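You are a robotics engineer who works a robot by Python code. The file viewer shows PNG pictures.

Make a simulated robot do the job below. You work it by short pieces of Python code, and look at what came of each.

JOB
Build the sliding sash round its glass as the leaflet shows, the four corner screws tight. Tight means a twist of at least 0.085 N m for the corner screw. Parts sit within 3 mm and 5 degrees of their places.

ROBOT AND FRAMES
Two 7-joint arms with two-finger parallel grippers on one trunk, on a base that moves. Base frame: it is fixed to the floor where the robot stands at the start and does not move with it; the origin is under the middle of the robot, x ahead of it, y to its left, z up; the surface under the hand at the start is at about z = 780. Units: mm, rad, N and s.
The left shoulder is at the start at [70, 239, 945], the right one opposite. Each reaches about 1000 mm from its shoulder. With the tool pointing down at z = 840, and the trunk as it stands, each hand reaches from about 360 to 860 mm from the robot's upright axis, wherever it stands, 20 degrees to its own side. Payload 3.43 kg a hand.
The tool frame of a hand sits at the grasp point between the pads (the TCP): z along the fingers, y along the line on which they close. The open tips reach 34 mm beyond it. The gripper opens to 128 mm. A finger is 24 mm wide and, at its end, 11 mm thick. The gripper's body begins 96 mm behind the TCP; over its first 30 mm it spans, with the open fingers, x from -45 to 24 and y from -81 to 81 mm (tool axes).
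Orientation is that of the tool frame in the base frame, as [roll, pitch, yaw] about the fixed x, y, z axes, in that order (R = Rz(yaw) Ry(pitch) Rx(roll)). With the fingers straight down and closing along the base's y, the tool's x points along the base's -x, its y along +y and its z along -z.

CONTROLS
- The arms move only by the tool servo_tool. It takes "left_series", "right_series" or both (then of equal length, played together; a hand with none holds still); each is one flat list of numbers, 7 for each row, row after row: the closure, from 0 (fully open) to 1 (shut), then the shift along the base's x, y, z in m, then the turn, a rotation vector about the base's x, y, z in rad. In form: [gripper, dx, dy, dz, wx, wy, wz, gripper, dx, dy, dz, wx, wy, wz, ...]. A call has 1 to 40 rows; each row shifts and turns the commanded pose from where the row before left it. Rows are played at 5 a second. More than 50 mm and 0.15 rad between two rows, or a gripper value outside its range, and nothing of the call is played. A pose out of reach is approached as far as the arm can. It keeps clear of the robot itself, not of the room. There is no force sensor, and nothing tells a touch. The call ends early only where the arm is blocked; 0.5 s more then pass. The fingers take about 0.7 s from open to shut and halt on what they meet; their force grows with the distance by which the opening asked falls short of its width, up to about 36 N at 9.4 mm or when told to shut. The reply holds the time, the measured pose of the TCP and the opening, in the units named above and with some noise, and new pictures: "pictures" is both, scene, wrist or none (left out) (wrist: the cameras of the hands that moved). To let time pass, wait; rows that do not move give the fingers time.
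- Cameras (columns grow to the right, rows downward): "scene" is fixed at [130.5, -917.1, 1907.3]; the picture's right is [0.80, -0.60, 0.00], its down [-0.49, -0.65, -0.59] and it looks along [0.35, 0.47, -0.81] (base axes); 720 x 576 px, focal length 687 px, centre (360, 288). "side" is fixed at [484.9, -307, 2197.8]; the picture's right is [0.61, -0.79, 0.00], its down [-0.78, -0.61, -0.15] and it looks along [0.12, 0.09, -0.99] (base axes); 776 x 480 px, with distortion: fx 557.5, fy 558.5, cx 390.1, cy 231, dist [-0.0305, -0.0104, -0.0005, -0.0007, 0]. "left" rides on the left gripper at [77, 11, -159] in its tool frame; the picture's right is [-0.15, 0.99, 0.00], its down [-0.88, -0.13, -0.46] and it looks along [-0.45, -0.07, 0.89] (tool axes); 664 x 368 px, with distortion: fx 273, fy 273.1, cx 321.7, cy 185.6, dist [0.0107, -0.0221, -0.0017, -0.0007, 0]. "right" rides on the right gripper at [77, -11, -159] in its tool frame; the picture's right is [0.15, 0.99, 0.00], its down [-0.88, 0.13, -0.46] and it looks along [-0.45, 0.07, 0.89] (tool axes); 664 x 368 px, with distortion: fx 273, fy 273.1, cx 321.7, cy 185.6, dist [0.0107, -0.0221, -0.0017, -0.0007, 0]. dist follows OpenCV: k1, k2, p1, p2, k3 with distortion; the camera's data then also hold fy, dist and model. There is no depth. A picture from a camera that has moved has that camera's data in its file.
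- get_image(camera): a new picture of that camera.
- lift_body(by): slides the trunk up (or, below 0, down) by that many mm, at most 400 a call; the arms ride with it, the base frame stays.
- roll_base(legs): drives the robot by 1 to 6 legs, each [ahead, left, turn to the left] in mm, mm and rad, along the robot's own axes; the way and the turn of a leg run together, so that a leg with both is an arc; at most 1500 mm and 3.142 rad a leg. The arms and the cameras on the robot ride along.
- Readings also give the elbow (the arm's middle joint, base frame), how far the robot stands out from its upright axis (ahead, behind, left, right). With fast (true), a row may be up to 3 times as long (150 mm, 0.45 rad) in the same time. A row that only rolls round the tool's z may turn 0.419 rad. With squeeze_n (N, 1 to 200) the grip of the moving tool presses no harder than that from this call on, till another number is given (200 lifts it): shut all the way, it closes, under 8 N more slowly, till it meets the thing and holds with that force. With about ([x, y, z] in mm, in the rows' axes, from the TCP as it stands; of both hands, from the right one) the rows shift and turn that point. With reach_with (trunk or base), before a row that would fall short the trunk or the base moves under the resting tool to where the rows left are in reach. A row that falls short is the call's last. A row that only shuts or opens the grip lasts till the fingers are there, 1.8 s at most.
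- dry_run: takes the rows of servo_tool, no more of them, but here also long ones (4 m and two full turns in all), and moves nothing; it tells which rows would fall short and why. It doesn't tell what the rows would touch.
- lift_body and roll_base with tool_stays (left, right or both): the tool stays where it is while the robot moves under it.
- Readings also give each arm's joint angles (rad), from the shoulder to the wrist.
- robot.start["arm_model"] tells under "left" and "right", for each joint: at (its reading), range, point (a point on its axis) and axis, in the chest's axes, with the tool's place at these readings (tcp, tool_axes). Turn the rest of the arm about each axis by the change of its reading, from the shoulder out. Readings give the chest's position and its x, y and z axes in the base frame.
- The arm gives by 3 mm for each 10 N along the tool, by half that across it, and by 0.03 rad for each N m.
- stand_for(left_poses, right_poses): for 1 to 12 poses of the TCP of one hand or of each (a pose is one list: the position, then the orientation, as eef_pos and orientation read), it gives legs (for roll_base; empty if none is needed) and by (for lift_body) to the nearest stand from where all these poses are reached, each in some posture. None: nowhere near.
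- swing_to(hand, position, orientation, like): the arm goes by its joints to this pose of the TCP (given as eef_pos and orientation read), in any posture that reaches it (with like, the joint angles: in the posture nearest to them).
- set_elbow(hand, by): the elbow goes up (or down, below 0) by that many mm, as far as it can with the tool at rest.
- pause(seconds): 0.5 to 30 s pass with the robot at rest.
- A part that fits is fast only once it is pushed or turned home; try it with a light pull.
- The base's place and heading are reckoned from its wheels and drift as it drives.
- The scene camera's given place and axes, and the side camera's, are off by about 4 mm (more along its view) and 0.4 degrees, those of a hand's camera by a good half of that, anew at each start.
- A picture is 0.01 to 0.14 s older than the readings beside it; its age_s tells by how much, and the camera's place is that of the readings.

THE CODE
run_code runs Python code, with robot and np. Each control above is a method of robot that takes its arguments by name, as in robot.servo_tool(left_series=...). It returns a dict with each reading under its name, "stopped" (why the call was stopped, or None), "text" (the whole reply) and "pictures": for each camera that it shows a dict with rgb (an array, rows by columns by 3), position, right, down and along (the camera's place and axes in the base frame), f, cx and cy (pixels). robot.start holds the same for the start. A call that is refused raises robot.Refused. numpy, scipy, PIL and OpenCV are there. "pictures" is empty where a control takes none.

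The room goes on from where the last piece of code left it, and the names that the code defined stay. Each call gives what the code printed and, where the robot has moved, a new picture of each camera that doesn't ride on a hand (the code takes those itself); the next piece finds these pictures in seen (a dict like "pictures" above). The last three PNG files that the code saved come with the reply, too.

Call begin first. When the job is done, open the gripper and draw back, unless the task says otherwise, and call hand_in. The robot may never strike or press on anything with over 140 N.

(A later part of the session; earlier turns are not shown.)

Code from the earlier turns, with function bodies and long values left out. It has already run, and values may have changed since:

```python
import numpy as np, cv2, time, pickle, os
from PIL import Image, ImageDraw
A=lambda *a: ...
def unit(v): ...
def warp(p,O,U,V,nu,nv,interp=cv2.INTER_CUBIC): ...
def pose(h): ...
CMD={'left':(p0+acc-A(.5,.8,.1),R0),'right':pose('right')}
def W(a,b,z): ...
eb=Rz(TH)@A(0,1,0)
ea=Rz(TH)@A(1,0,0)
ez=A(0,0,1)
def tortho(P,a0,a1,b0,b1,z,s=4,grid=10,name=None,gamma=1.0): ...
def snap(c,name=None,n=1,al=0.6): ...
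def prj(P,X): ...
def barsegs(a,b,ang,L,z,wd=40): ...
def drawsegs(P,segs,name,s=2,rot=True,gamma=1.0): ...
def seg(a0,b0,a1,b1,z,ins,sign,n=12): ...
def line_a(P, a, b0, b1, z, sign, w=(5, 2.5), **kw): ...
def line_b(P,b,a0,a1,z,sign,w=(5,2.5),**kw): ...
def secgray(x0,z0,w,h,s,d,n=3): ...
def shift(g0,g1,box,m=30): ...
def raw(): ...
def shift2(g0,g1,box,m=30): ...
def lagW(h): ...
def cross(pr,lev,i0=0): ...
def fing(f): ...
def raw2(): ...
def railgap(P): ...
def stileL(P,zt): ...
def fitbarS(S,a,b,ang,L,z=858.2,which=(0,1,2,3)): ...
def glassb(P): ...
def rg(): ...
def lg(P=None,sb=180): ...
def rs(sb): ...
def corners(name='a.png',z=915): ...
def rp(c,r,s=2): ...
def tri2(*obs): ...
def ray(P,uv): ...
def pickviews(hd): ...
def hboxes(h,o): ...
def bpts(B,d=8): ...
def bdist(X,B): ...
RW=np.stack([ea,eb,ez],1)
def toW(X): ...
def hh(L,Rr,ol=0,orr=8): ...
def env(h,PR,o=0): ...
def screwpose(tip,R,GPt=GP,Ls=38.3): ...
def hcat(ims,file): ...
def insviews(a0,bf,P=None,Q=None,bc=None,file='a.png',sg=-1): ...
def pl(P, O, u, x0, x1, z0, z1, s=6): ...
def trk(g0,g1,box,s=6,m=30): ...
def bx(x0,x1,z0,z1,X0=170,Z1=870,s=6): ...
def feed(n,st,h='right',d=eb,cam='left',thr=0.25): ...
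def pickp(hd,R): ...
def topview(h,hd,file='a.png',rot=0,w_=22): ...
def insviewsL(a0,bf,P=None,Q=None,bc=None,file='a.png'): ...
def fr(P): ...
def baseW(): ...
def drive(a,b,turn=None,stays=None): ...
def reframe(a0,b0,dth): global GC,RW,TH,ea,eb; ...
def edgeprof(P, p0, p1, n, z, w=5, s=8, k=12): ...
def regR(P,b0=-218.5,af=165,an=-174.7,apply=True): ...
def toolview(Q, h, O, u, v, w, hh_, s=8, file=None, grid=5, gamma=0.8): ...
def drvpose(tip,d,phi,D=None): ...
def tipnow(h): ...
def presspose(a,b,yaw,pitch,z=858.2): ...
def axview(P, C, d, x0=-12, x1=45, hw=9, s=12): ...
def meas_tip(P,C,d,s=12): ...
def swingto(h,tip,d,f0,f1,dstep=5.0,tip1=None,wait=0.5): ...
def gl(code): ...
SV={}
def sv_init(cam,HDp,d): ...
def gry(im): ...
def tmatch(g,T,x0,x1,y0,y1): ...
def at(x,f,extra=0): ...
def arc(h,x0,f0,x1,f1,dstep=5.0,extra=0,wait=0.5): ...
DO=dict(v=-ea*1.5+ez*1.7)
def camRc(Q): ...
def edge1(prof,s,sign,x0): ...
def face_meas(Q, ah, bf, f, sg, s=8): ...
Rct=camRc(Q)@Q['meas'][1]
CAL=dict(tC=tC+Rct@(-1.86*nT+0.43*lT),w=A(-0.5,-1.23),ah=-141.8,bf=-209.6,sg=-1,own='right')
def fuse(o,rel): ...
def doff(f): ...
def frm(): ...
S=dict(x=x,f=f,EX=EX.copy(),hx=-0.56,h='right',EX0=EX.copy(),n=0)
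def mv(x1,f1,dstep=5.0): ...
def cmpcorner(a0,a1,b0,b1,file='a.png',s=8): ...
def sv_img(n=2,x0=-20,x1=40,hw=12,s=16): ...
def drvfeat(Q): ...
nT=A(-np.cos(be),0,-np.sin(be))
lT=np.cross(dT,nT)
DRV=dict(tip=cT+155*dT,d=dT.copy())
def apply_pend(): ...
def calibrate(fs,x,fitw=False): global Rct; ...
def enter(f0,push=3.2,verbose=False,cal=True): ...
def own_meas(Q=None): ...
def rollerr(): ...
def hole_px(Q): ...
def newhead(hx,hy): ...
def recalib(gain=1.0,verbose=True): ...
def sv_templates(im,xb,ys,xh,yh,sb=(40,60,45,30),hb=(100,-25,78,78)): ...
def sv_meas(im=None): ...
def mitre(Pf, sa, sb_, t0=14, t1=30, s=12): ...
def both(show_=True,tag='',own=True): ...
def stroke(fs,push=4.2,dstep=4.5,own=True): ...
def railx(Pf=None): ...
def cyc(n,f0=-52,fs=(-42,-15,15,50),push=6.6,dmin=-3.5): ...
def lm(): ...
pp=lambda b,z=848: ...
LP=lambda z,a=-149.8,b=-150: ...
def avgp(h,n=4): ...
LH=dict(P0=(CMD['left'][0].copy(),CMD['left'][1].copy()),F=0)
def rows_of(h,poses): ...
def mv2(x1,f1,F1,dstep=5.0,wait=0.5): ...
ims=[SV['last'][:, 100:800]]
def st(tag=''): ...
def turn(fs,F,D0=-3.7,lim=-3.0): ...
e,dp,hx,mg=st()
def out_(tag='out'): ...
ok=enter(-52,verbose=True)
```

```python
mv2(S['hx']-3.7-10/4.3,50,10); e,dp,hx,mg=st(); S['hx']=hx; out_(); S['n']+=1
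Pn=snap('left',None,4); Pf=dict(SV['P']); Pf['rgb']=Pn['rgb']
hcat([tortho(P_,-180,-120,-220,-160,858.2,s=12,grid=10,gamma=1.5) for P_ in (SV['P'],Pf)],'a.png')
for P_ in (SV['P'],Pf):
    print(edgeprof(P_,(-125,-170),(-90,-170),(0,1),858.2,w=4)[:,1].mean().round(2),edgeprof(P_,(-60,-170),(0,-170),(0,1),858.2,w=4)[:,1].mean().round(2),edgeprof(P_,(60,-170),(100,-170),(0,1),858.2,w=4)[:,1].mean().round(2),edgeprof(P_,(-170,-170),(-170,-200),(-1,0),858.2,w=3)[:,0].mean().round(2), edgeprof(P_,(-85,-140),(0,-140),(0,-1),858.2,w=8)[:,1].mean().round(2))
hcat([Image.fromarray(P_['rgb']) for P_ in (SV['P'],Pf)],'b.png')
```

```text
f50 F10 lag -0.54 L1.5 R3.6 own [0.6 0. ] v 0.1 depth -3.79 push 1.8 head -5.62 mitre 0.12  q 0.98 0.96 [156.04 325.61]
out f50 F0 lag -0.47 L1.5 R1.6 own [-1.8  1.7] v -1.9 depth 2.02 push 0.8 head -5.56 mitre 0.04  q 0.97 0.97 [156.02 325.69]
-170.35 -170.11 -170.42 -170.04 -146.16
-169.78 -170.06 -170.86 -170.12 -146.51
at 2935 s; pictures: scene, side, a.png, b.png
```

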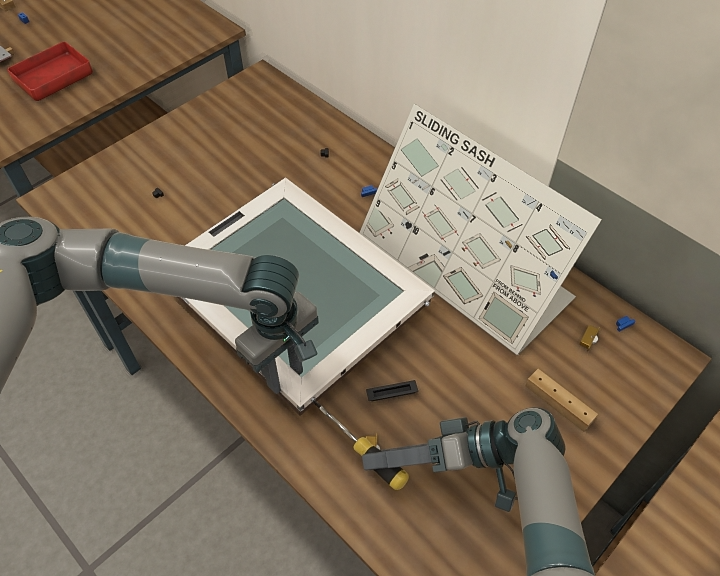

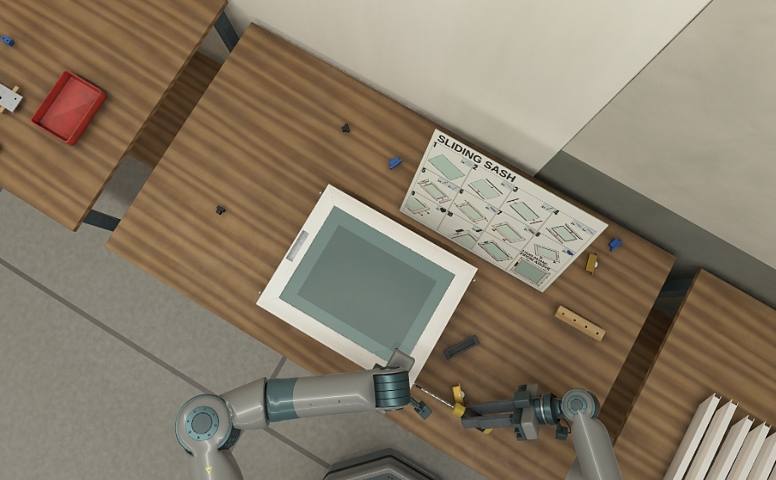

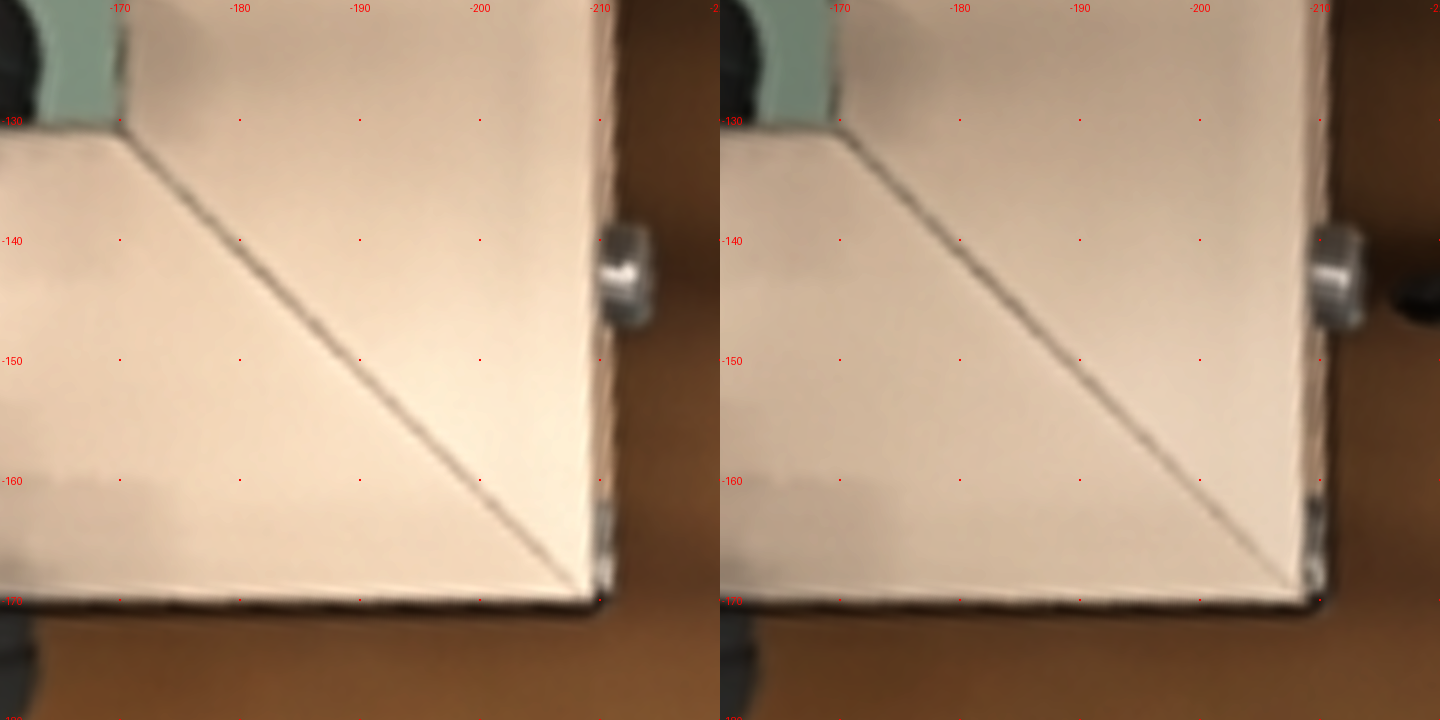

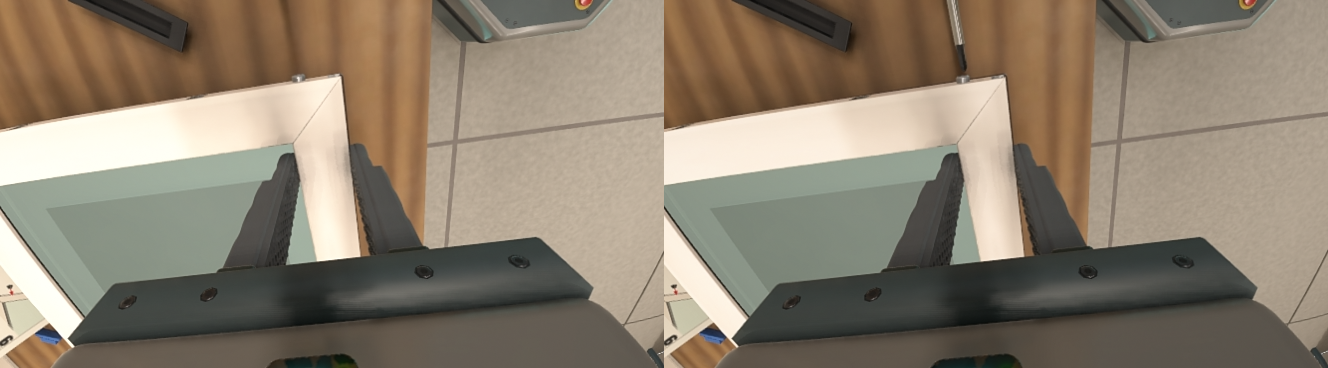

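```python
def shiftrail(s):
    LH['P0']=(LH['P0'][0]+SV['d']*s,LH['P0'][1]); DO['v']=DO['v']+SV['d']*s; LH['dirty']=True; mv2(S['x'],S['f'],LH['F'])
def stile():
    P_=SV['Pf']; pd=edgeprof(P_,(-85,-146),(0,-146),(0,-1),858.2,w=5)[:,1].mean()
    return np.round([edgeprof(P_,(-125,-170),(-90,-170),(0,1),858.2,w=4)[:,1].mean(),edgeprof(P_,(60,-170),(100,-170),(0,1),858.2,w=4)[:,1].mean(),pd],2)
print(stile()); shiftrail(-1.0); st(); print(stile())
ok=enter(-52,verbose=True)
if ok: turn([-52,-42]+list(range(-32,49,10)),10)
print(stile())
Image.fromarray(SV['last']).save('a.png')
```

```text
[-169.78 -170.86 -145.96]
 f50 F0 lag -0.47 L0.8 R1.1 own [-1.3  1.1] v -1.1 depth 2.27 push 0.8 head -5.75 mitre 0.15  q 0.99 0.96 [156.16 325.68]
[-169.57 -170.42 -146.17]
aim own [ 1.4 -1.9] v 2.1 depth 0.90 push -1.2 head -6.25 mitre -0.02  q 0.96 0.89 [155.76 322.77]
aim own [-0.4 -0.1] v 0.5 depth 0.15 push -1.5 head -6.25 mitre -0.07  q 0.98 0.88 [155.69 322.81]
18 in -52 (1) dn -1.1 own  v -0.1 depth -3.54 push 0.1 head -5.81 mitre 0.05  q 0.99 0.96 
 f-52 F10 lag -1.10 L2.1 R3.7 own [-0.4  0.8] v 0.0 depth -3.60 push 2.4 head -5.81 mitre -0.02  q 0.99 0.97 [155.52 322.77]
 f-42 F10 lag -0.49 L2.0 R3.0 own [ 0.3 -0.2] v -0.1 depth -3.72 push 2.4 head -5.69 mitre -0.03  q 0.98 0.97 [155.1  323.94]
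 f-32 F10 lag -0.73 L1.8 R3.1 own [ 0.1 -0.5] v 0.4 depth -3.73 push 2.4 head -5.75 mitre 0.01  q 0.99 0.96 [154.86 323.02]
 f-22 F10 lag -0.69 L2.0 R3.4 own [-0.  -0.6] v 0.1 depth -3.79 push 2.2 head -5.81 mitre -0.01  q 0.99 0.97 [154.66 324.21]
 f-12 F10 lag -0.78 L2.0 R3.5 own [-0.2 -0.9] v 0.5 depth -3.72 push 2.2 head -5.94 mitre -0.01  q 0.99 0.96 [154.77 324.45]
 f-2 F10 lag -0.83 L2.0 R2.8 own [-0.4 -0.8] v 0.0 depth -3.78 push 2.2 head -5.88 mitre -0.01  q 0.99 0.97 [154.68 324.35]
 f8 F10 lag -0.98 L1.8 R3.6 own [-0.7 -0.6] v 0.3 depth -3.54 push 2.2 head -6.12 mitre 0.07  q 0.99 0.99 [154.72 324.63]
 f18 F10 lag -0.81 L2.0 R2.6 own [-0.8 -0.7] v 0.1 depth -3.66 push 2.2 head -6.00 mitre -0.0  q 0.99 0.95 [154.82 324.93]
 f28 F10 lag -0.54 L2.1 R2.6 own [-1.  -0.7] v 0.1 depth -3.61 push 2.1 head -6.12 mitre -0.02  q 0.98 0.98 [154.86 324.91]
 f38 F10 lag -0.39 L2.1 R2.8 own [-1.  -0.6] v 0.2 depth -3.67 push 2.1 head -6.06 mitre -0.0  q 0.98 0.95 [155.   325.53]
 f48 F10 lag -0.72 L2.1 R2.1 own [-1.  -0.5] v 0.0 depth -3.60 push 2.0 head -6.19 mitre -0.01  q 0.98 0.97 [154.83 325.83]
[-169.34 -170.34 -145.83]
at 2961 s; pictures: scene, side, a.png
```

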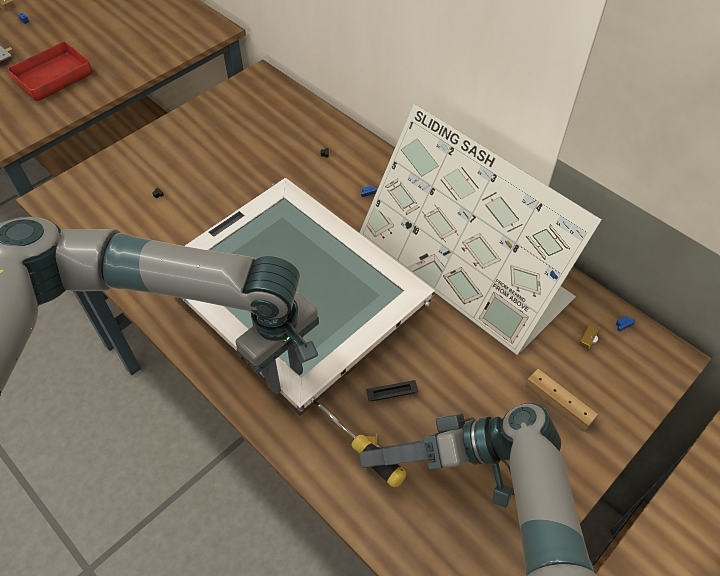

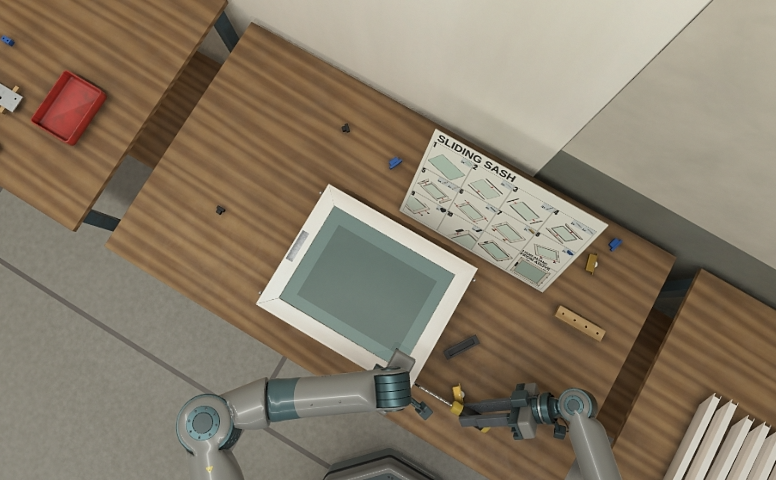

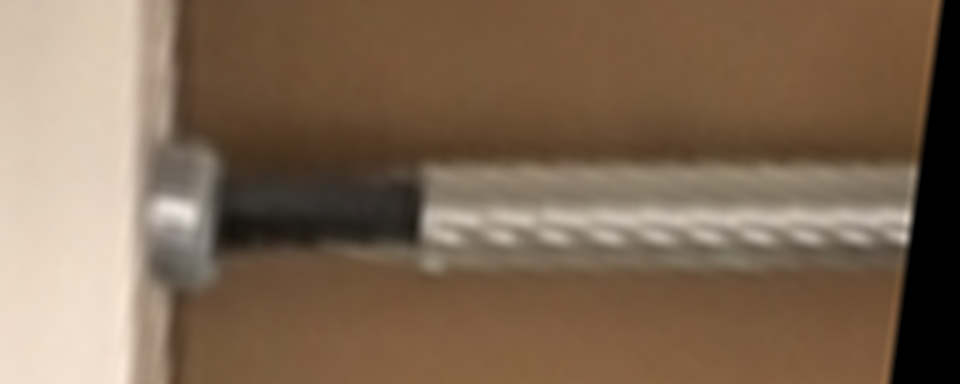

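```python
mv2(S['hx']-3.7-10/4.3,50,10); e,dp,hx,mg=st(); S['hx']=hx; out_(); S['n']+=1
Pn=snap('left',None,5); Pf=dict(SV['P']); Pf['rgb']=Pn['rgb']
hcat([tortho(P_,-180,-120,-220,-160,858.2,s=12,grid=10,gamma=2.2) for P_ in (SV['P'],Pf)],'a.png')
def mitrepos(Pf,sa,sb_,t0=4,t1=36,s=12):
    O=W(sa*(130+t0),sb_*(169.6+t0),858.2); u=unit(sa*ea+sb_*eb); n=unit(sa*ea-sb_*eb)
    g=(warp(Pf,O-n*5,n/s,u/s,10*s,int((t1-t0)*1.41*s)).astype(float).mean(2)/255)**2.2
    out=[]
    for gg in np.array_split(g,3,0):
        pr=gg.mean(0); base=np.linspace(pr[:s].mean(),pr[-s:].mean(),len(pr)); d=1-pr/base; k=d.argmax(); m=np.abs(np.arange(len(d))-k)<1.2*s
        out.append((round(float((np.arange(len(d))[m]@d[m])/d[m].sum()/s-5),2),round(float(d[m].sum()/s),2)))
    return out
for P_ in (SV['P'],Pf): print(mitrepos(P_,-1,-1))
hcat([tortho(P_,-180,180,-220,-120,858.2,s=3,grid=20,gamma=1.5) for P_ in (SV['P'],Pf)],'b.png')
```

```text
f50 F10 lag -0.78 L2.1 R1.8 own [-1.2 -0.5] v 0.0 depth -3.67 push 2.0 head -6.12 mitre 0.0  q 0.98 0.97 [154.85 325.72]
out f50 F0 lag -0.95 L1.2 R-0.5 own [-2.4  1.5] v -1.4 depth -0.35 push -1.5 head -6.00 mitre -0.09  q 0.98 0.98 [154.82 325.66]
[(0.27, 0.31), (0.34, 0.22), (0.47, 0.2)]
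[(0.42, 0.13), (0.49, 0.07), (1.18, 0.04)]
at 2965 s; pictures: scene, side, a.png, b.png
```

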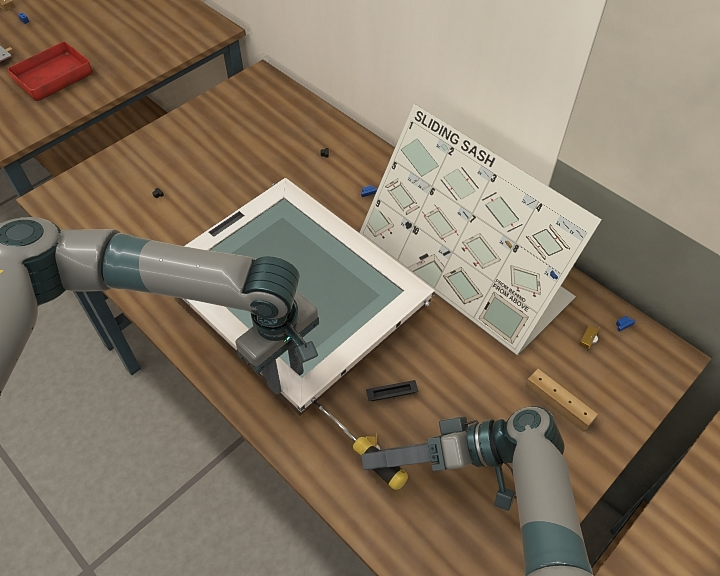

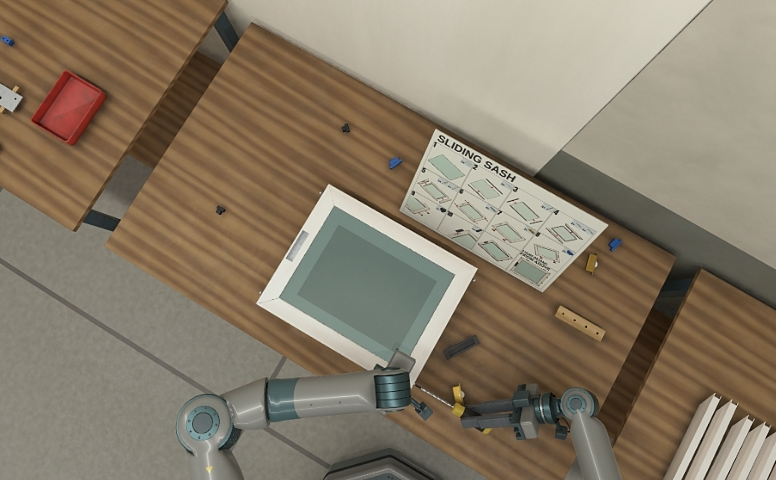

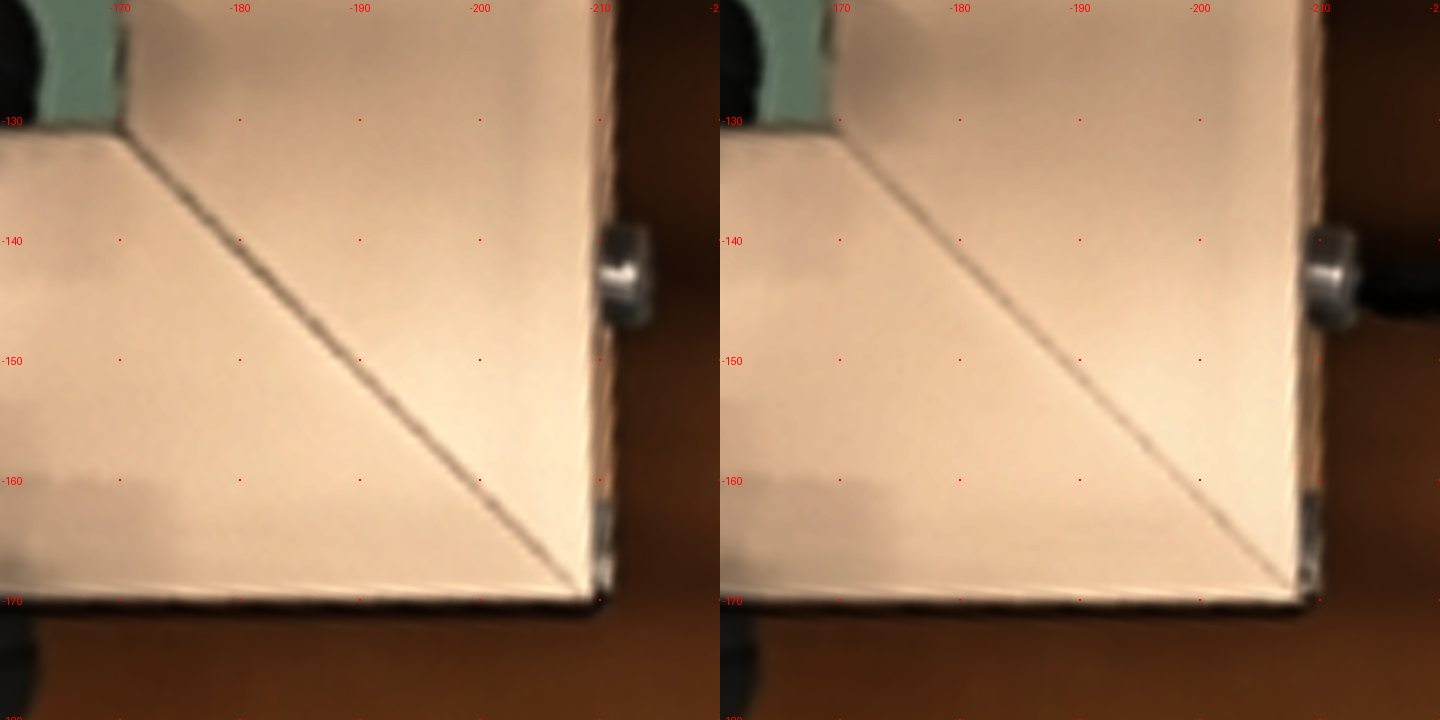

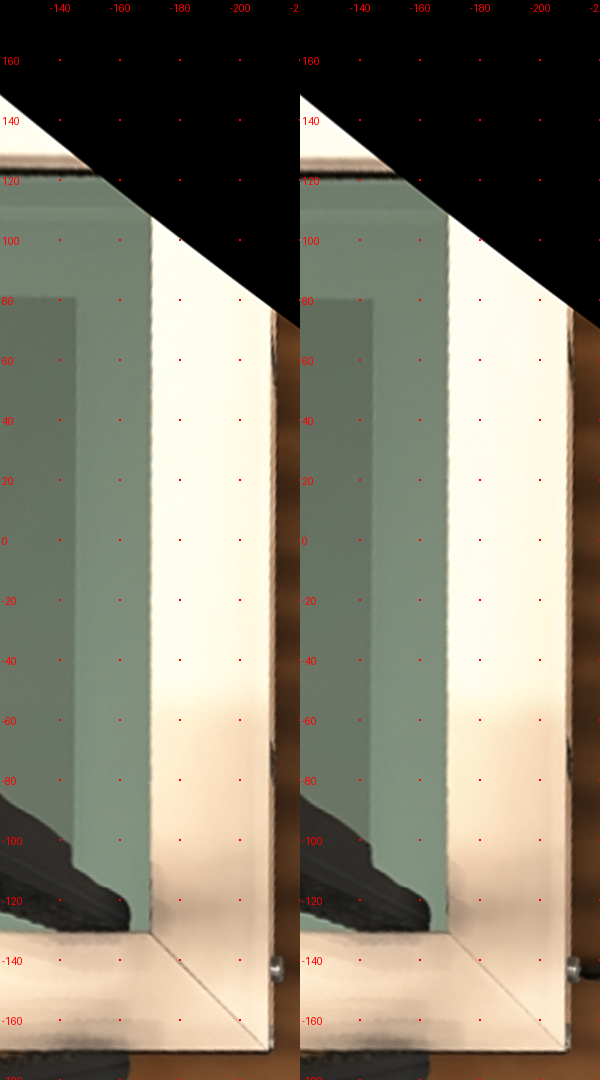

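```python
S['hx']+=0.9
mv(S['hx']+1.5,50); st()
ok=enter(-52,verbose=True)
if ok: turn([-52,-42]+list(range(-32,49,10))+[50],10)
print(stile(),mitrepos(SV['Pf'],-1,-1))
Image.fromarray(SV['last']).save('a.png')
```

```text
f50 F0 lag -0.95 L1.2 R2.0 own [-2.3  1.9] v -1.4 depth 1.58 push -0.8 head -6.06 mitre -0.1  q 0.97 0.97 [154.83 325.65]
aim own [ 0.6 -0.5] v 1.2 depth 1.89 push -0.5 head -6.12 mitre -0.07  q 0.96 0.96 [154.54 322.68]
aim own [ 0.1 -0.9] v 0.8 depth 1.21 push -0.7 head -6.12 mitre -0.07  q 0.97 0.96 [154.43 322.84]
aim own [-0.9 -0.1] v 0.0 depth 1.21 push -1.2 head -6.12 mitre -0.07  q 0.97 0.97 [154.45 322.76]
19 in -52 (2) dn -0.6 own  v -0.1 depth -3.10 push 0.2 head -6.00 mitre -0.02  q 0.99 0.97 
 f-52 F10 lag -1.16 L1.7 R2.0 own [-0.7 -0.1] v 0.1 depth -3.67 push 2.2 head -6.12 mitre 0.02  q 0.98 0.98 [154.45 322.75]
 f-42 F10 lag -0.89 L1.6 R3.4 own [-0.7 -0.1] v -0.1 depth -3.73 push 2.2 head -6.06 mitre 0.02  q 0.98 0.98 [154.31 323.97]
 f-32 F10 lag -0.88 L1.4 R3.3 own [-0.6 -0.3] v 0.4 depth -3.73 push 2.2 head -6.12 mitre 0.02  q 0.98 0.97 [154.   323.04]
 f-22 F10 lag -0.68 L1.7 R2.2 own [-0.8 -0.7] v 0.0 depth -3.73 push 2.2 head -6.12 mitre -0.03  q 0.99 0.97 [153.75 324.25]
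 f-12 F10 lag -0.93 L1.1 R2.4 own [-0.9 -0.8] v 0.4 depth -3.67 push 2.0 head -6.31 mitre -0.02  q 0.98 0.98 [153.9  324.46]
 f-2 F10 lag -0.78 L1.1 R2.4 own [-1.  -0.5] v 0.1 depth -3.79 push 2.0 head -6.19 mitre -0.02  q 0.98 0.96 [153.86 324.4 ]
 f8 F10 lag -0.68 L0.9 R2.2 own [-1.2 -0.7] v 0.2 depth -3.73 push 2.0 head -6.31 mitre -0.09  q 0.98 0.98 [153.81 324.69]
 f18 F10 lag -1.11 L1.1 R2.5 own [-1.3 -0.5] v 0.1 depth -3.85 push 1.9 head -6.25 mitre -0.04  q 0.98 0.92 [153.91 325.08]
 f28 F10 lag -1.14 L1.1 R2.1 own [-1.4 -0.5] v 0.1 depth -3.66 push 1.9 head -6.44 mitre -0.07  q 0.97 0.99 [153.82 325.  ]
 f38 F10 lag -0.87 L1.0 R3.5 own [-1.2 -0.2] v 0.3 depth -3.79 push 1.8 head -6.44 mitre -0.08  q 0.96 0.94 [153.99 325.74]
 f48 F10 lag -0.98 L1.1 R3.1 own [-1.2  0. ] v -0.1 depth -3.79 push 1.8 head -6.44 mitre -0.08  q 0.97 0.97 [153.95 325.85]
 f50 F10 lag -1.14 L1.1 R1.1 own [-1.6 -0.4] v -0.1 depth -3.85 push 1.8 head -6.38 mitre -0.11  q 0.97 0.96 [153.87 325.71]
[-168.86 -169.28 -145.66] [(0.29, 0.07), (0.53, 0.04), (-0.85, -0.01)]
at 2993 s; pictures: scene, side, a.png
```

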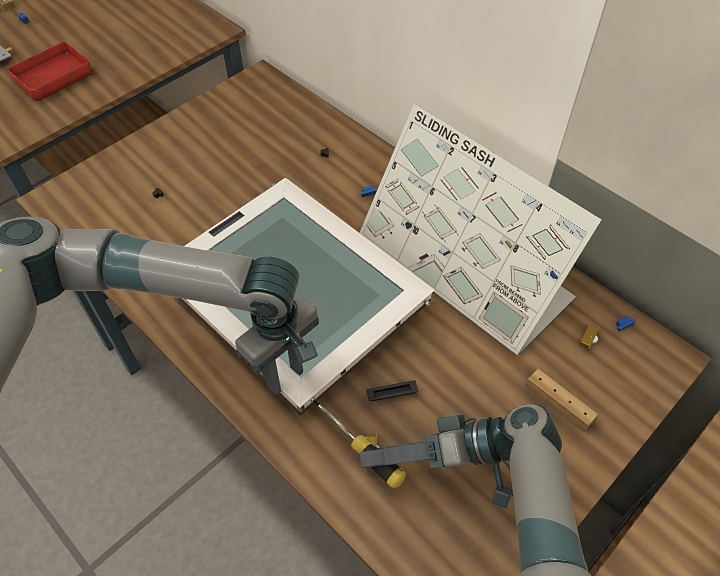

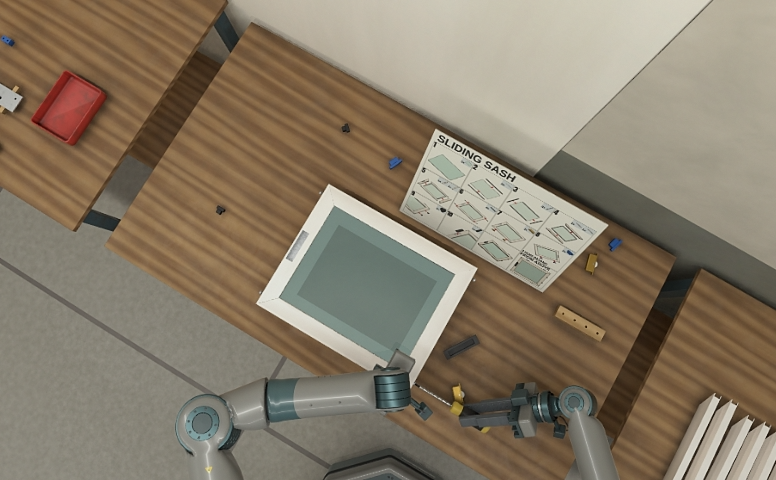

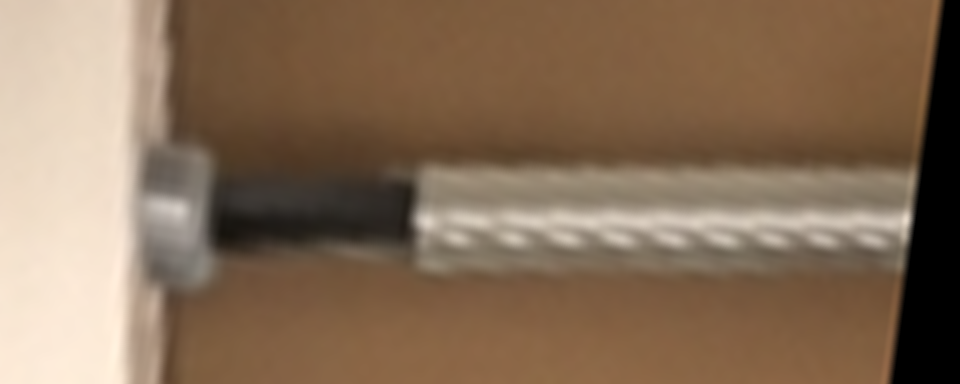

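```python
def out_(tag='out'):
    mv2(S['hx']-2.0,S['f'],0); mv2(S['hx']+1.3,S['f'],0); S['n']+=1
S['hx']=-6.4+0.9; out_(); 
Pn=snap('left',None,3); Pf=dict(SV['P']); Pf['rgb']=Pn['rgb']; I1=tortho(Pf,-180,-120,-220,-160,858.2,s=12,grid=10,gamma=2.2)
ok=enter(-52,verbose=True)
if ok: turn([-42,-27,-12,3,18,33,50],10)
print(stile(),mitrepos(SV['Pf'],-1,-1))
Pn=snap('left',None,3); Pf=dict(SV['P']); Pf['rgb']=Pn['rgb']; hcat([I1,tortho(Pf,-180,-120,-220,-160,858.2,s=12,grid=10,gamma=2.2)],'a.png')
```

```text
aim own [ 0.1 -1.1] v 1.6 depth 2.03 push -0.3 head -6.38 mitre -0.08  q 0.99 0.95 [153.56 322.79]
aim own [-0.4 -0.2] v 1.2 depth 1.34 push -0.5 head -6.38 mitre -0.11  q 1.00 0.95 [153.51 322.79]
aim own [-1.8 -0.1] v -0.3 depth 2.40 push 0.0 head -6.38 mitre -0.06  q 0.98 0.95 [153.58 322.69]
20 in -52 (2) dn 0.3 own  v 0.1 depth -3.03 push 0.2 head -6.38 mitre -0.11  q 0.99 0.95 
 f-42 F10 lag -1.10 L1.4 R3.6 own [-1.5  0.3] v -0.1 depth -3.79 push 2.2 head -6.44 mitre -0.07  q 0.97 0.96 [153.5  323.88]
 f-27 F10 lag -1.09 L1.4 R2.6 own [-1.5 -0. ] v 0.4 depth -3.61 push 2.2 head -6.62 mitre -0.11  q 0.97 0.98 [153.3  323.44]
 f-12 F10 lag -1.23 L1.4 R2.8 own [-1.5 -0. ] v 0.3 depth -3.67 push 2.1 head -6.62 mitre -0.13  q 0.98 0.98 [153.02 324.5 ]
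 f3 F10 lag -1.01 L1.3 R2.3 own [-1.6 -0.3] v 0.2 depth -3.73 push 2.1 head -6.62 mitre -0.13  q 0.98 0.96 [153.02 324.61]
 f18 F10 lag -0.90 L1.3 R2.8 own [-1.9 -1. ] v 0.0 depth -3.85 push 2.1 head -6.50 mitre -0.14  q 0.99 0.93 [153.07 325.4 ]
 f33 F10 lag -1.09 L1.3 R2.4 own [-2.2 -0.6] v -0.4 depth -3.85 push 2.1 head -6.50 mitre -0.12  q 0.98 0.95 [152.78 326.07]
 f50 F10 lag -0.85 L1.3 R2.1 own [-3.1 -0.4] v -0.4 depth -3.79 push 2.0 head -6.62 mitre -0.11  q 0.99 0.97 [152.49 325.99]
[-168.71 -169.46 -145.22] [(0.47, 0.05), (0.7, 0.02), (-3.48, -0.01)]
at 3019 s; pictures: scene, side, a.png
```

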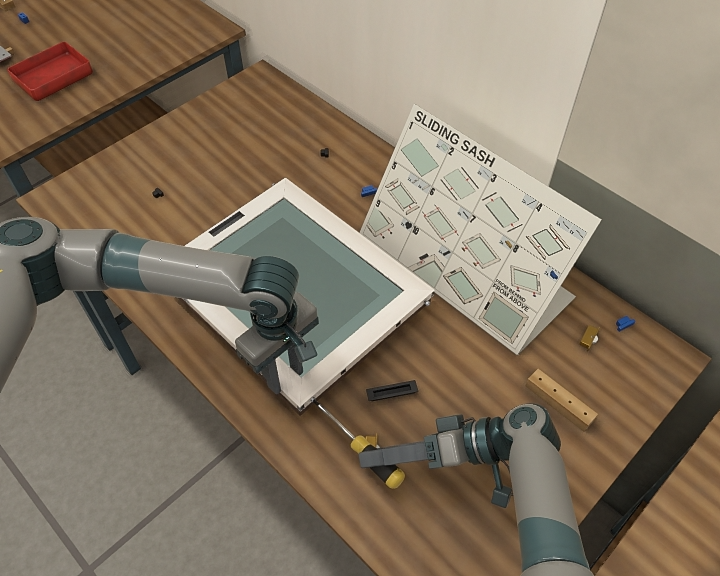

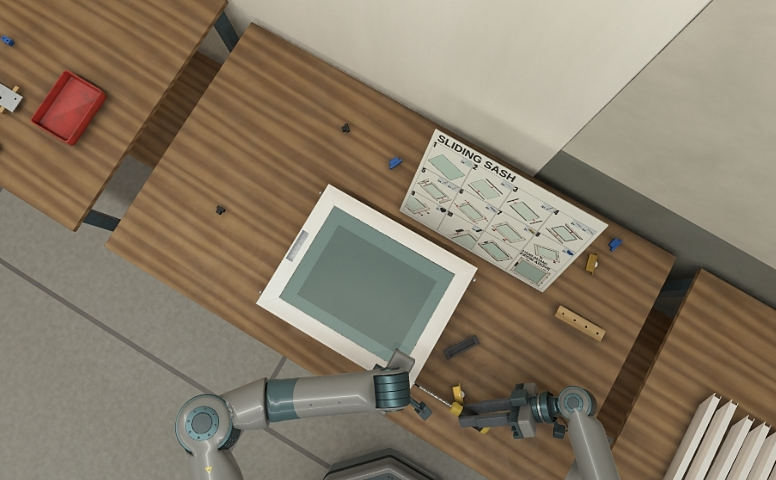

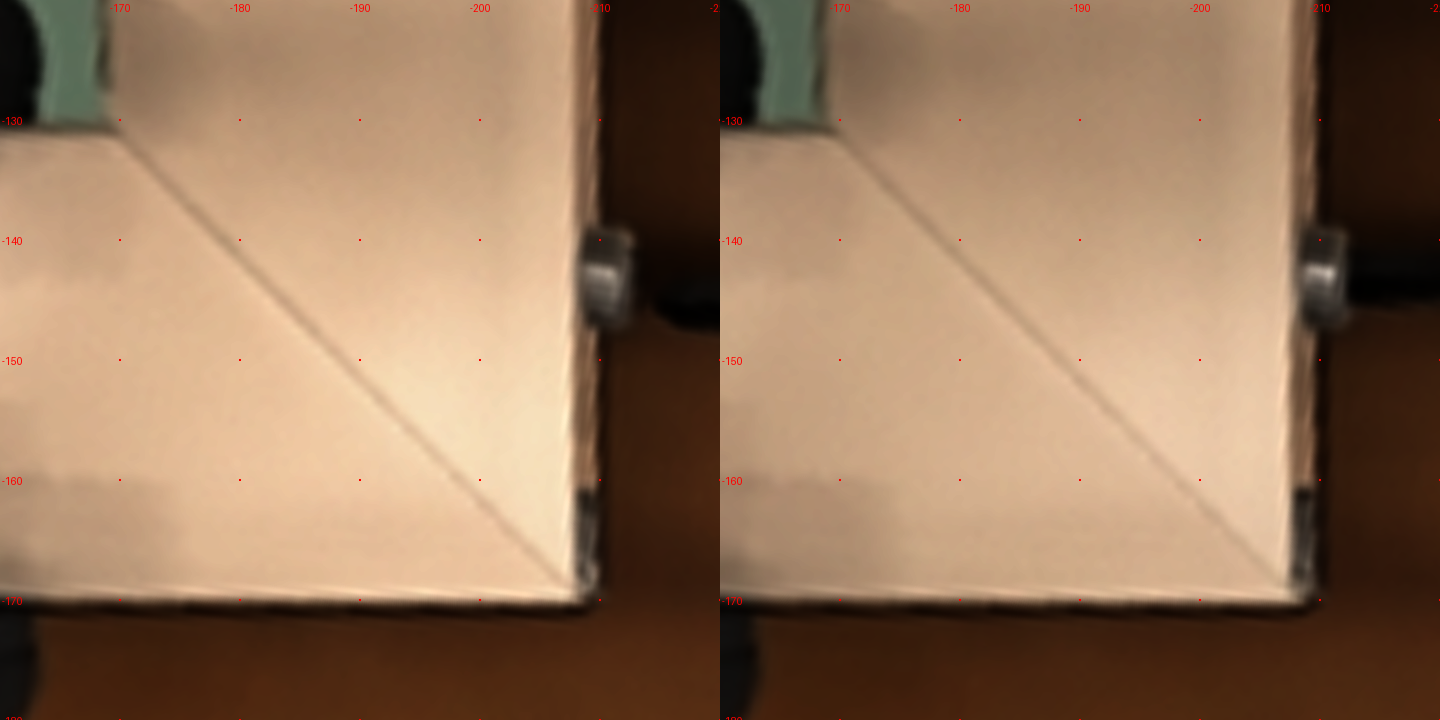

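```python
S['hx']=-6.6+0.9; out_(); st('out')
ok=enter(-52,verbose=True)
HI=[]
def turn2(fs,F,D0=-3.7,lim=-3.0):
    for f in fs:
        mv2(S['hx']+D0-F/4.3,f,F,dstep=4.5); e,dp,hx,mg=st()
        x=int((hx+20)*16); HI.append((f,SV['last'][120:310,x-100:x+60].copy()))
        if dp>lim: print('tip rises'); return False
    return True
def showHI(file='a.png',n=9):
    T=[]
    for f,im_ in HI:
        I=Image.fromarray(im_); ImageDraw.Draw(I).text((3,3),str(f),fill=(255,0,0)); T.append(np.array(I))
    while len(T)%n: T.append(T[0]*0)
    Image.fromarray(np.vstack([np.hstack(T[i:i+n]) for i in range(0,len(T),n)])).save(file)
if ok: turn2([-52,-44,-38,-32,-26,-20,-14,-8,-2],10); showHI()
```

```text
out f50 F0 lag -1.20 L0.1 R1.2 own [-4.  1.] v -0.9 depth 3.15 push 0.9 head -6.69 mitre -0.09  q 0.97 0.97 [152.6 325.8]
aim own [-0.  -0.6] v 2.9 depth 2.59 push 0.1 head -6.69 mitre -0.12  q 0.96 0.96 [152.17 323.35]
aim own [-1.3  0.2] v 1.8 depth 1.27 push -0.8 head -6.75 mitre -0.12  q 0.97 0.97 [152.15 323.31]
aim own [-2.7 -0.6] v 0.2 depth 1.90 push -0.6 head -6.69 mitre -0.1  q 0.97 0.97 [152.21 323.22]
21 in -52 (2) dn 2.4 own  v 0.4 depth -3.54 push -0.4 head -6.75 mitre -0.08  q 0.98 0.97 
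 f-52 F10 lag -1.28 L-0.1 R2.0 own [-2.3 -0.8] v 0.5 depth -3.54 push 2.4 head -6.81 mitre -0.12  q 0.99 0.96 [151.94 323.2 ]
 f-44 F10 lag -1.04 L-0.1 R2.5 own [-1.4 -2.1] v 0.3 depth -3.48 push 2.5 head -6.81 mitre -0.14  q 0.98 0.98 [151.19 324.22]
 f-38 F10 lag -1.36 L-0.0 R2.4 own [-1.9 -1.5] v 0.2 depth -3.73 push 2.5 head -6.56 mitre -0.12  q 0.98 0.94 [151.3  323.79]
 f-32 F10 lag -1.33 L-0.0 R2.4 own [-1.5 -2. ] v 0.4 depth -3.48 push 2.5 head -6.81 mitre -0.13  q 0.98 0.96 [150.95 322.96]
 f-26 F10 lag -1.21 L-0.0 R2.4 own [-1.7 -2.3] v -0.1 depth -3.54 push 2.4 head -6.81 mitre -0.12  q 0.98 0.96 [150.69 323.21]
 f-20 F10 lag -0.97 L-0.1 R2.8 own [-2.4 -2. ] v 0.3 depth -3.41 push 2.4 head -7.00 mitre -0.09  q 0.98 0.96 [150.43 324.54]
 f-14 F10 lag -1.24 L-0.2 R1.3 own [-2.6 -2.3] v 0.1 depth -3.41 push 2.4 head -7.00 mitre -0.12  q 0.98 0.96 [150.25 324.71]
 f-8 F10 lag -1.07 L-0.1 R2.0 own [-2.8 -2.5] v -0.2 depth -3.41 push 2.4 head -7.00 mitre -0.14  q 0.98 0.98 [150.12 324.65]
 f-2 F10 lag -1.21 L-0.1 R2.5 own [-3.  -2.1] v -0.2 depth -3.60 push 2.4 head -6.81 mitre -0.14  q 0.98 0.94 [149.9  324.63]
at 3050 s; pictures: scene, side, a.png
```

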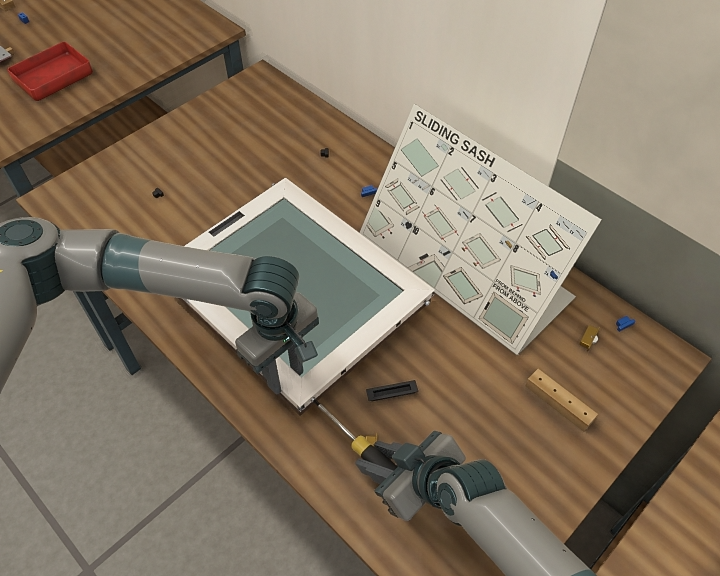

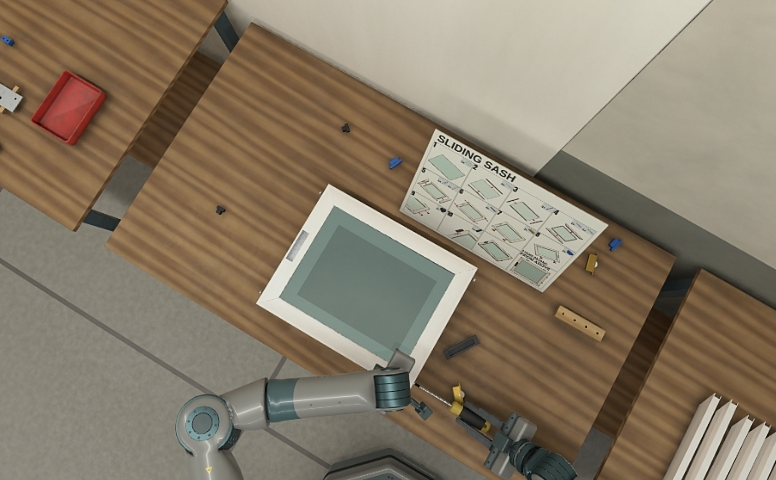

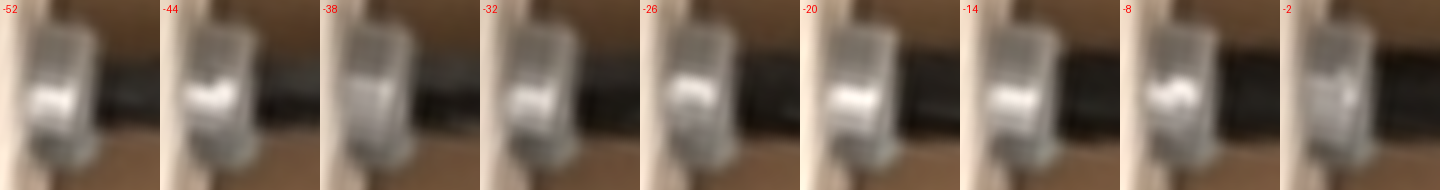

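```python
S['hx']=-6.9+0.9; mv2(S['hx']-2.0,S['f'],0); mv2(S['hx']+4,S['f'],0); st('out')
def calib2(fs,x,use_dl=False):
    global Rct
    apply_pend(); L_=[]
    for f1 in fs:
        mv(x,f1,dstep=6.8); Q=snap(CAL['own'],CAL['own'][0],n=2); t,hd_=sv_meas(sv_img(1)); L_.append((f1,Q,t-hd_,t[0]-x))
    v=(RW.T@SV['v'])[[0,2]]; rows=[];y=[];UL=[]
    for f1,Q,rel,_ in L_:
        R=Q['meas'][1]; up=(RW.T@R@nT)[[0,2]]; l=(RW.T@R@lT)[[0,2]]; UL.append((up,l)); o=own_meas(Q)
        rows.append([up@v,v[0]]); y.append(rel[1]-CAL['vb']-o@v); print(f1,'own',o.round(1),'v %.1f'%(rel[1]-CAL['vb']),'res %.1f'%y[-1])
    rows=np.array(rows);y=np.array(y); c=np.linalg.lstsq(rows,y,rcond=None)[0]; print('cam dn,wa',c,(rows@c-y).round(2))
    CAL['tC']=CAL['tC']+Rct@(c[0]*nT); CAL['w']=CAL['w']+A(c[1],0); CAL['dn']+=c[0]; rows=[];y=[]
    for (f1,Q,rel,_),(up,l) in zip(L_,UL):
        e=fuse(own_meas(Q),rel[1]-CAL['vb']); rows+=[[1,0,up[0]],[0,1,up[1]]]; y+=list(e)
    rows=np.array(rows);y=np.array(y); c=np.linalg.lstsq(rows,y,rcond=None)[0]; ax=np.mean([l[3] for l in L_]); print('cmd a,z,n',c,(rows@c-y).reshape(-1,2).std(0),'axial',ax)
    DRV['tip']=DRV['tip']+c[2]*nT-DRV['d']*ax; CAL['tC']=CAL['tC']-Rct@DRV['d']*ax; CAL['ax']+=ax
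    DO['v']=DO['v']+S['EX']-ea*c[0]-ez*c[1]; S['EX']=np.zeros(3); S['EX0']=np.zeros(3); return L_
S['hx']=-6.9
L_=calib2((-50,0,50),S['hx']+5)
print(DRV,CAL)
Image.fromarray(L_[1][1]['rgb'][60:260,180:460]).resize((1120,800),Image.BICUBIC).save('b.png')
```

```text
out f-2 F0 lag -1.21 L-0.0 R-1.2 own [-4.4 -0.8] v -1.1 depth 4.84 push -0.0 head -6.88 mitre -0.12  q 1.00 0.97 [150.06 324.58]
-50 own [-3.6 -1.2] v -1.2 res 2.5
0 own [-4.5 -0.3] v -1.3 res 3.1
50 own [-5.3  0.9] v -2.6 res 2.6
cam dn,wa [0.051 2.775] [ 0.18 -0.38  0.2 ]
cmd a,z,n [-1.663  0.594 -0.99 ] [0.207 0.837] axial 0.466666666666667
{'tip': array([-109.423,    0.186,  114.855]), 'd': array([-0.739,  0.   ,  0.673])} {'tC': array([-17.344,  36.906, 330.864]), 'w': array([ 2.175, -0.63 ]), 'ah': -141.8, 'bf': -209.6, 'sg': -1, 'own': 'right', 'vb': 0.0, 'dn': np.float64(2.4357500727717163), 'hr': 162.5, 'ax': np.float64(4.826666666666667)}
at 3063 s; pictures: scene, side, b.png
```

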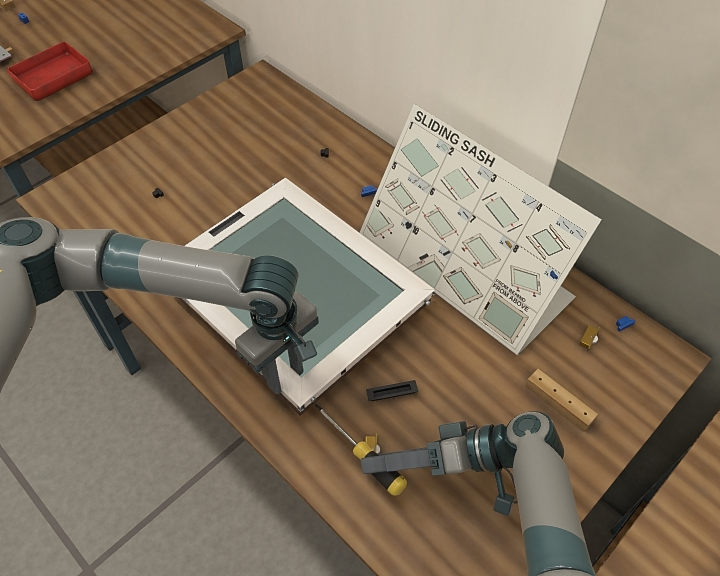

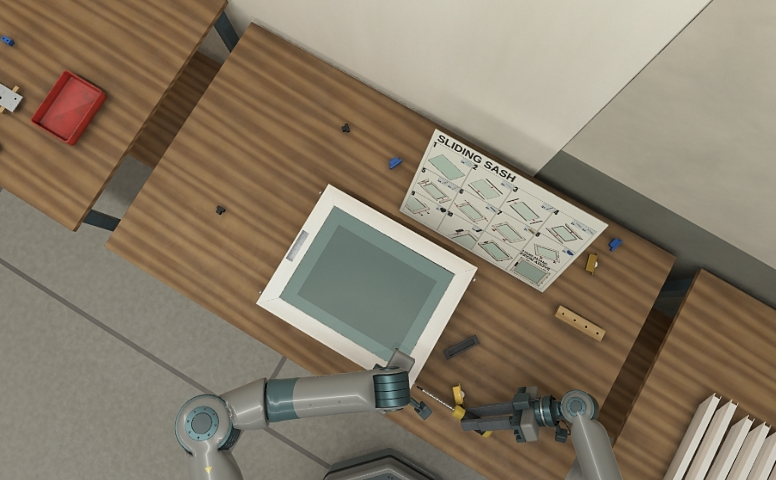

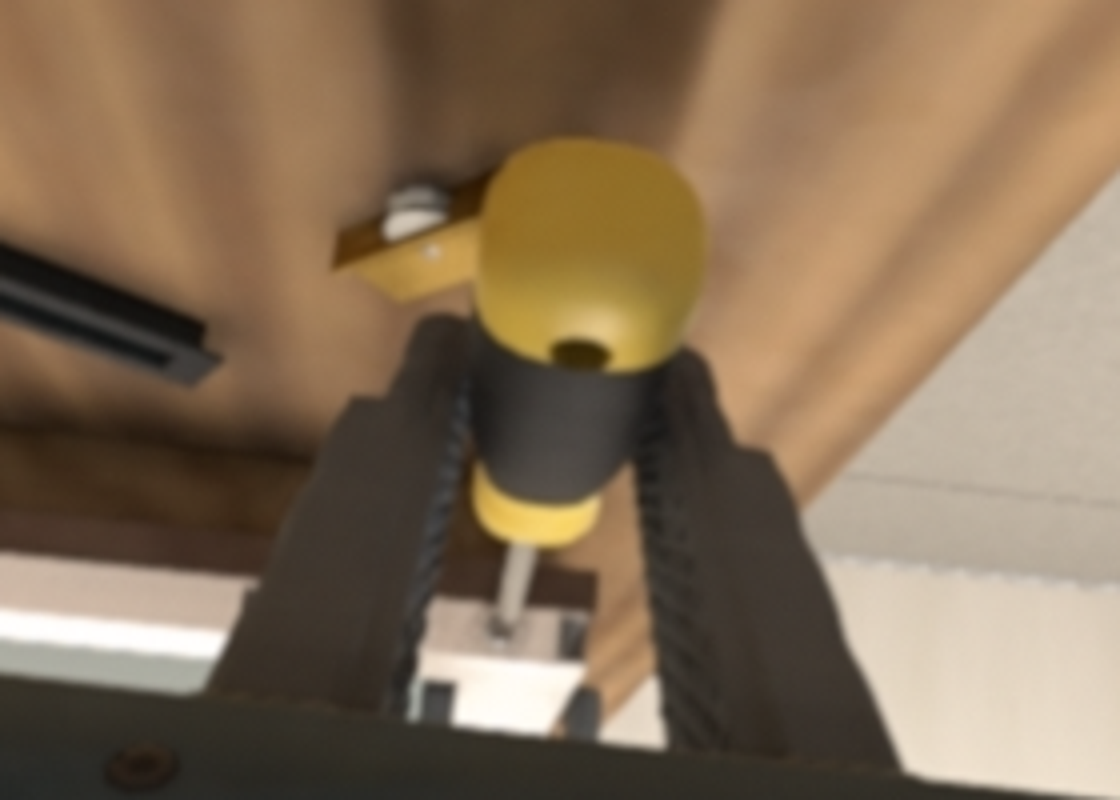

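```python
v=(RW.T@SV['v'])[[0,2]]
def fit_cal(L_,lam=0.15):
    v=(RW.T@SV['v'])[[0,2]]; rows=[];y=[];UL=[]
    for f1,Q,rel,_ in L_:
        R=Q['meas'][1]; up=(RW.T@R@nT)[[0,2]]; l=(RW.T@R@lT)[[0,2]]; UL.append((up,l)); o=own_meas(Q)
        rows.append([up@v,l@v,v[0]]); y.append(rel[1]-CAL['vb']-o@v)
    rows=np.vstack([rows,[0,lam,0],[0,0,lam*0.5]]);y=np.r_[y,0,0]; c=np.linalg.lstsq(rows,y,rcond=None)[0]; print('cam dn,dl,wa',c,(rows@c-y).round(2))
    return c,UL
c,UL=fit_cal(L_,0.02); print([u for u in UL])
```

```text
cam dn,dl,wa [ 0.178  1.578 -1.216] [ 0.   -0.    0.    0.03 -0.01]
[(array([-0.752,  0.659]), array([0.659, 0.752])), (array([0.022, 1.   ]), array([ 1.   , -0.022])), (array([0.78 , 0.626]), array([ 0.626, -0.78 ]))]
at 3063 s; pictures: none, as the robot has not moved
```

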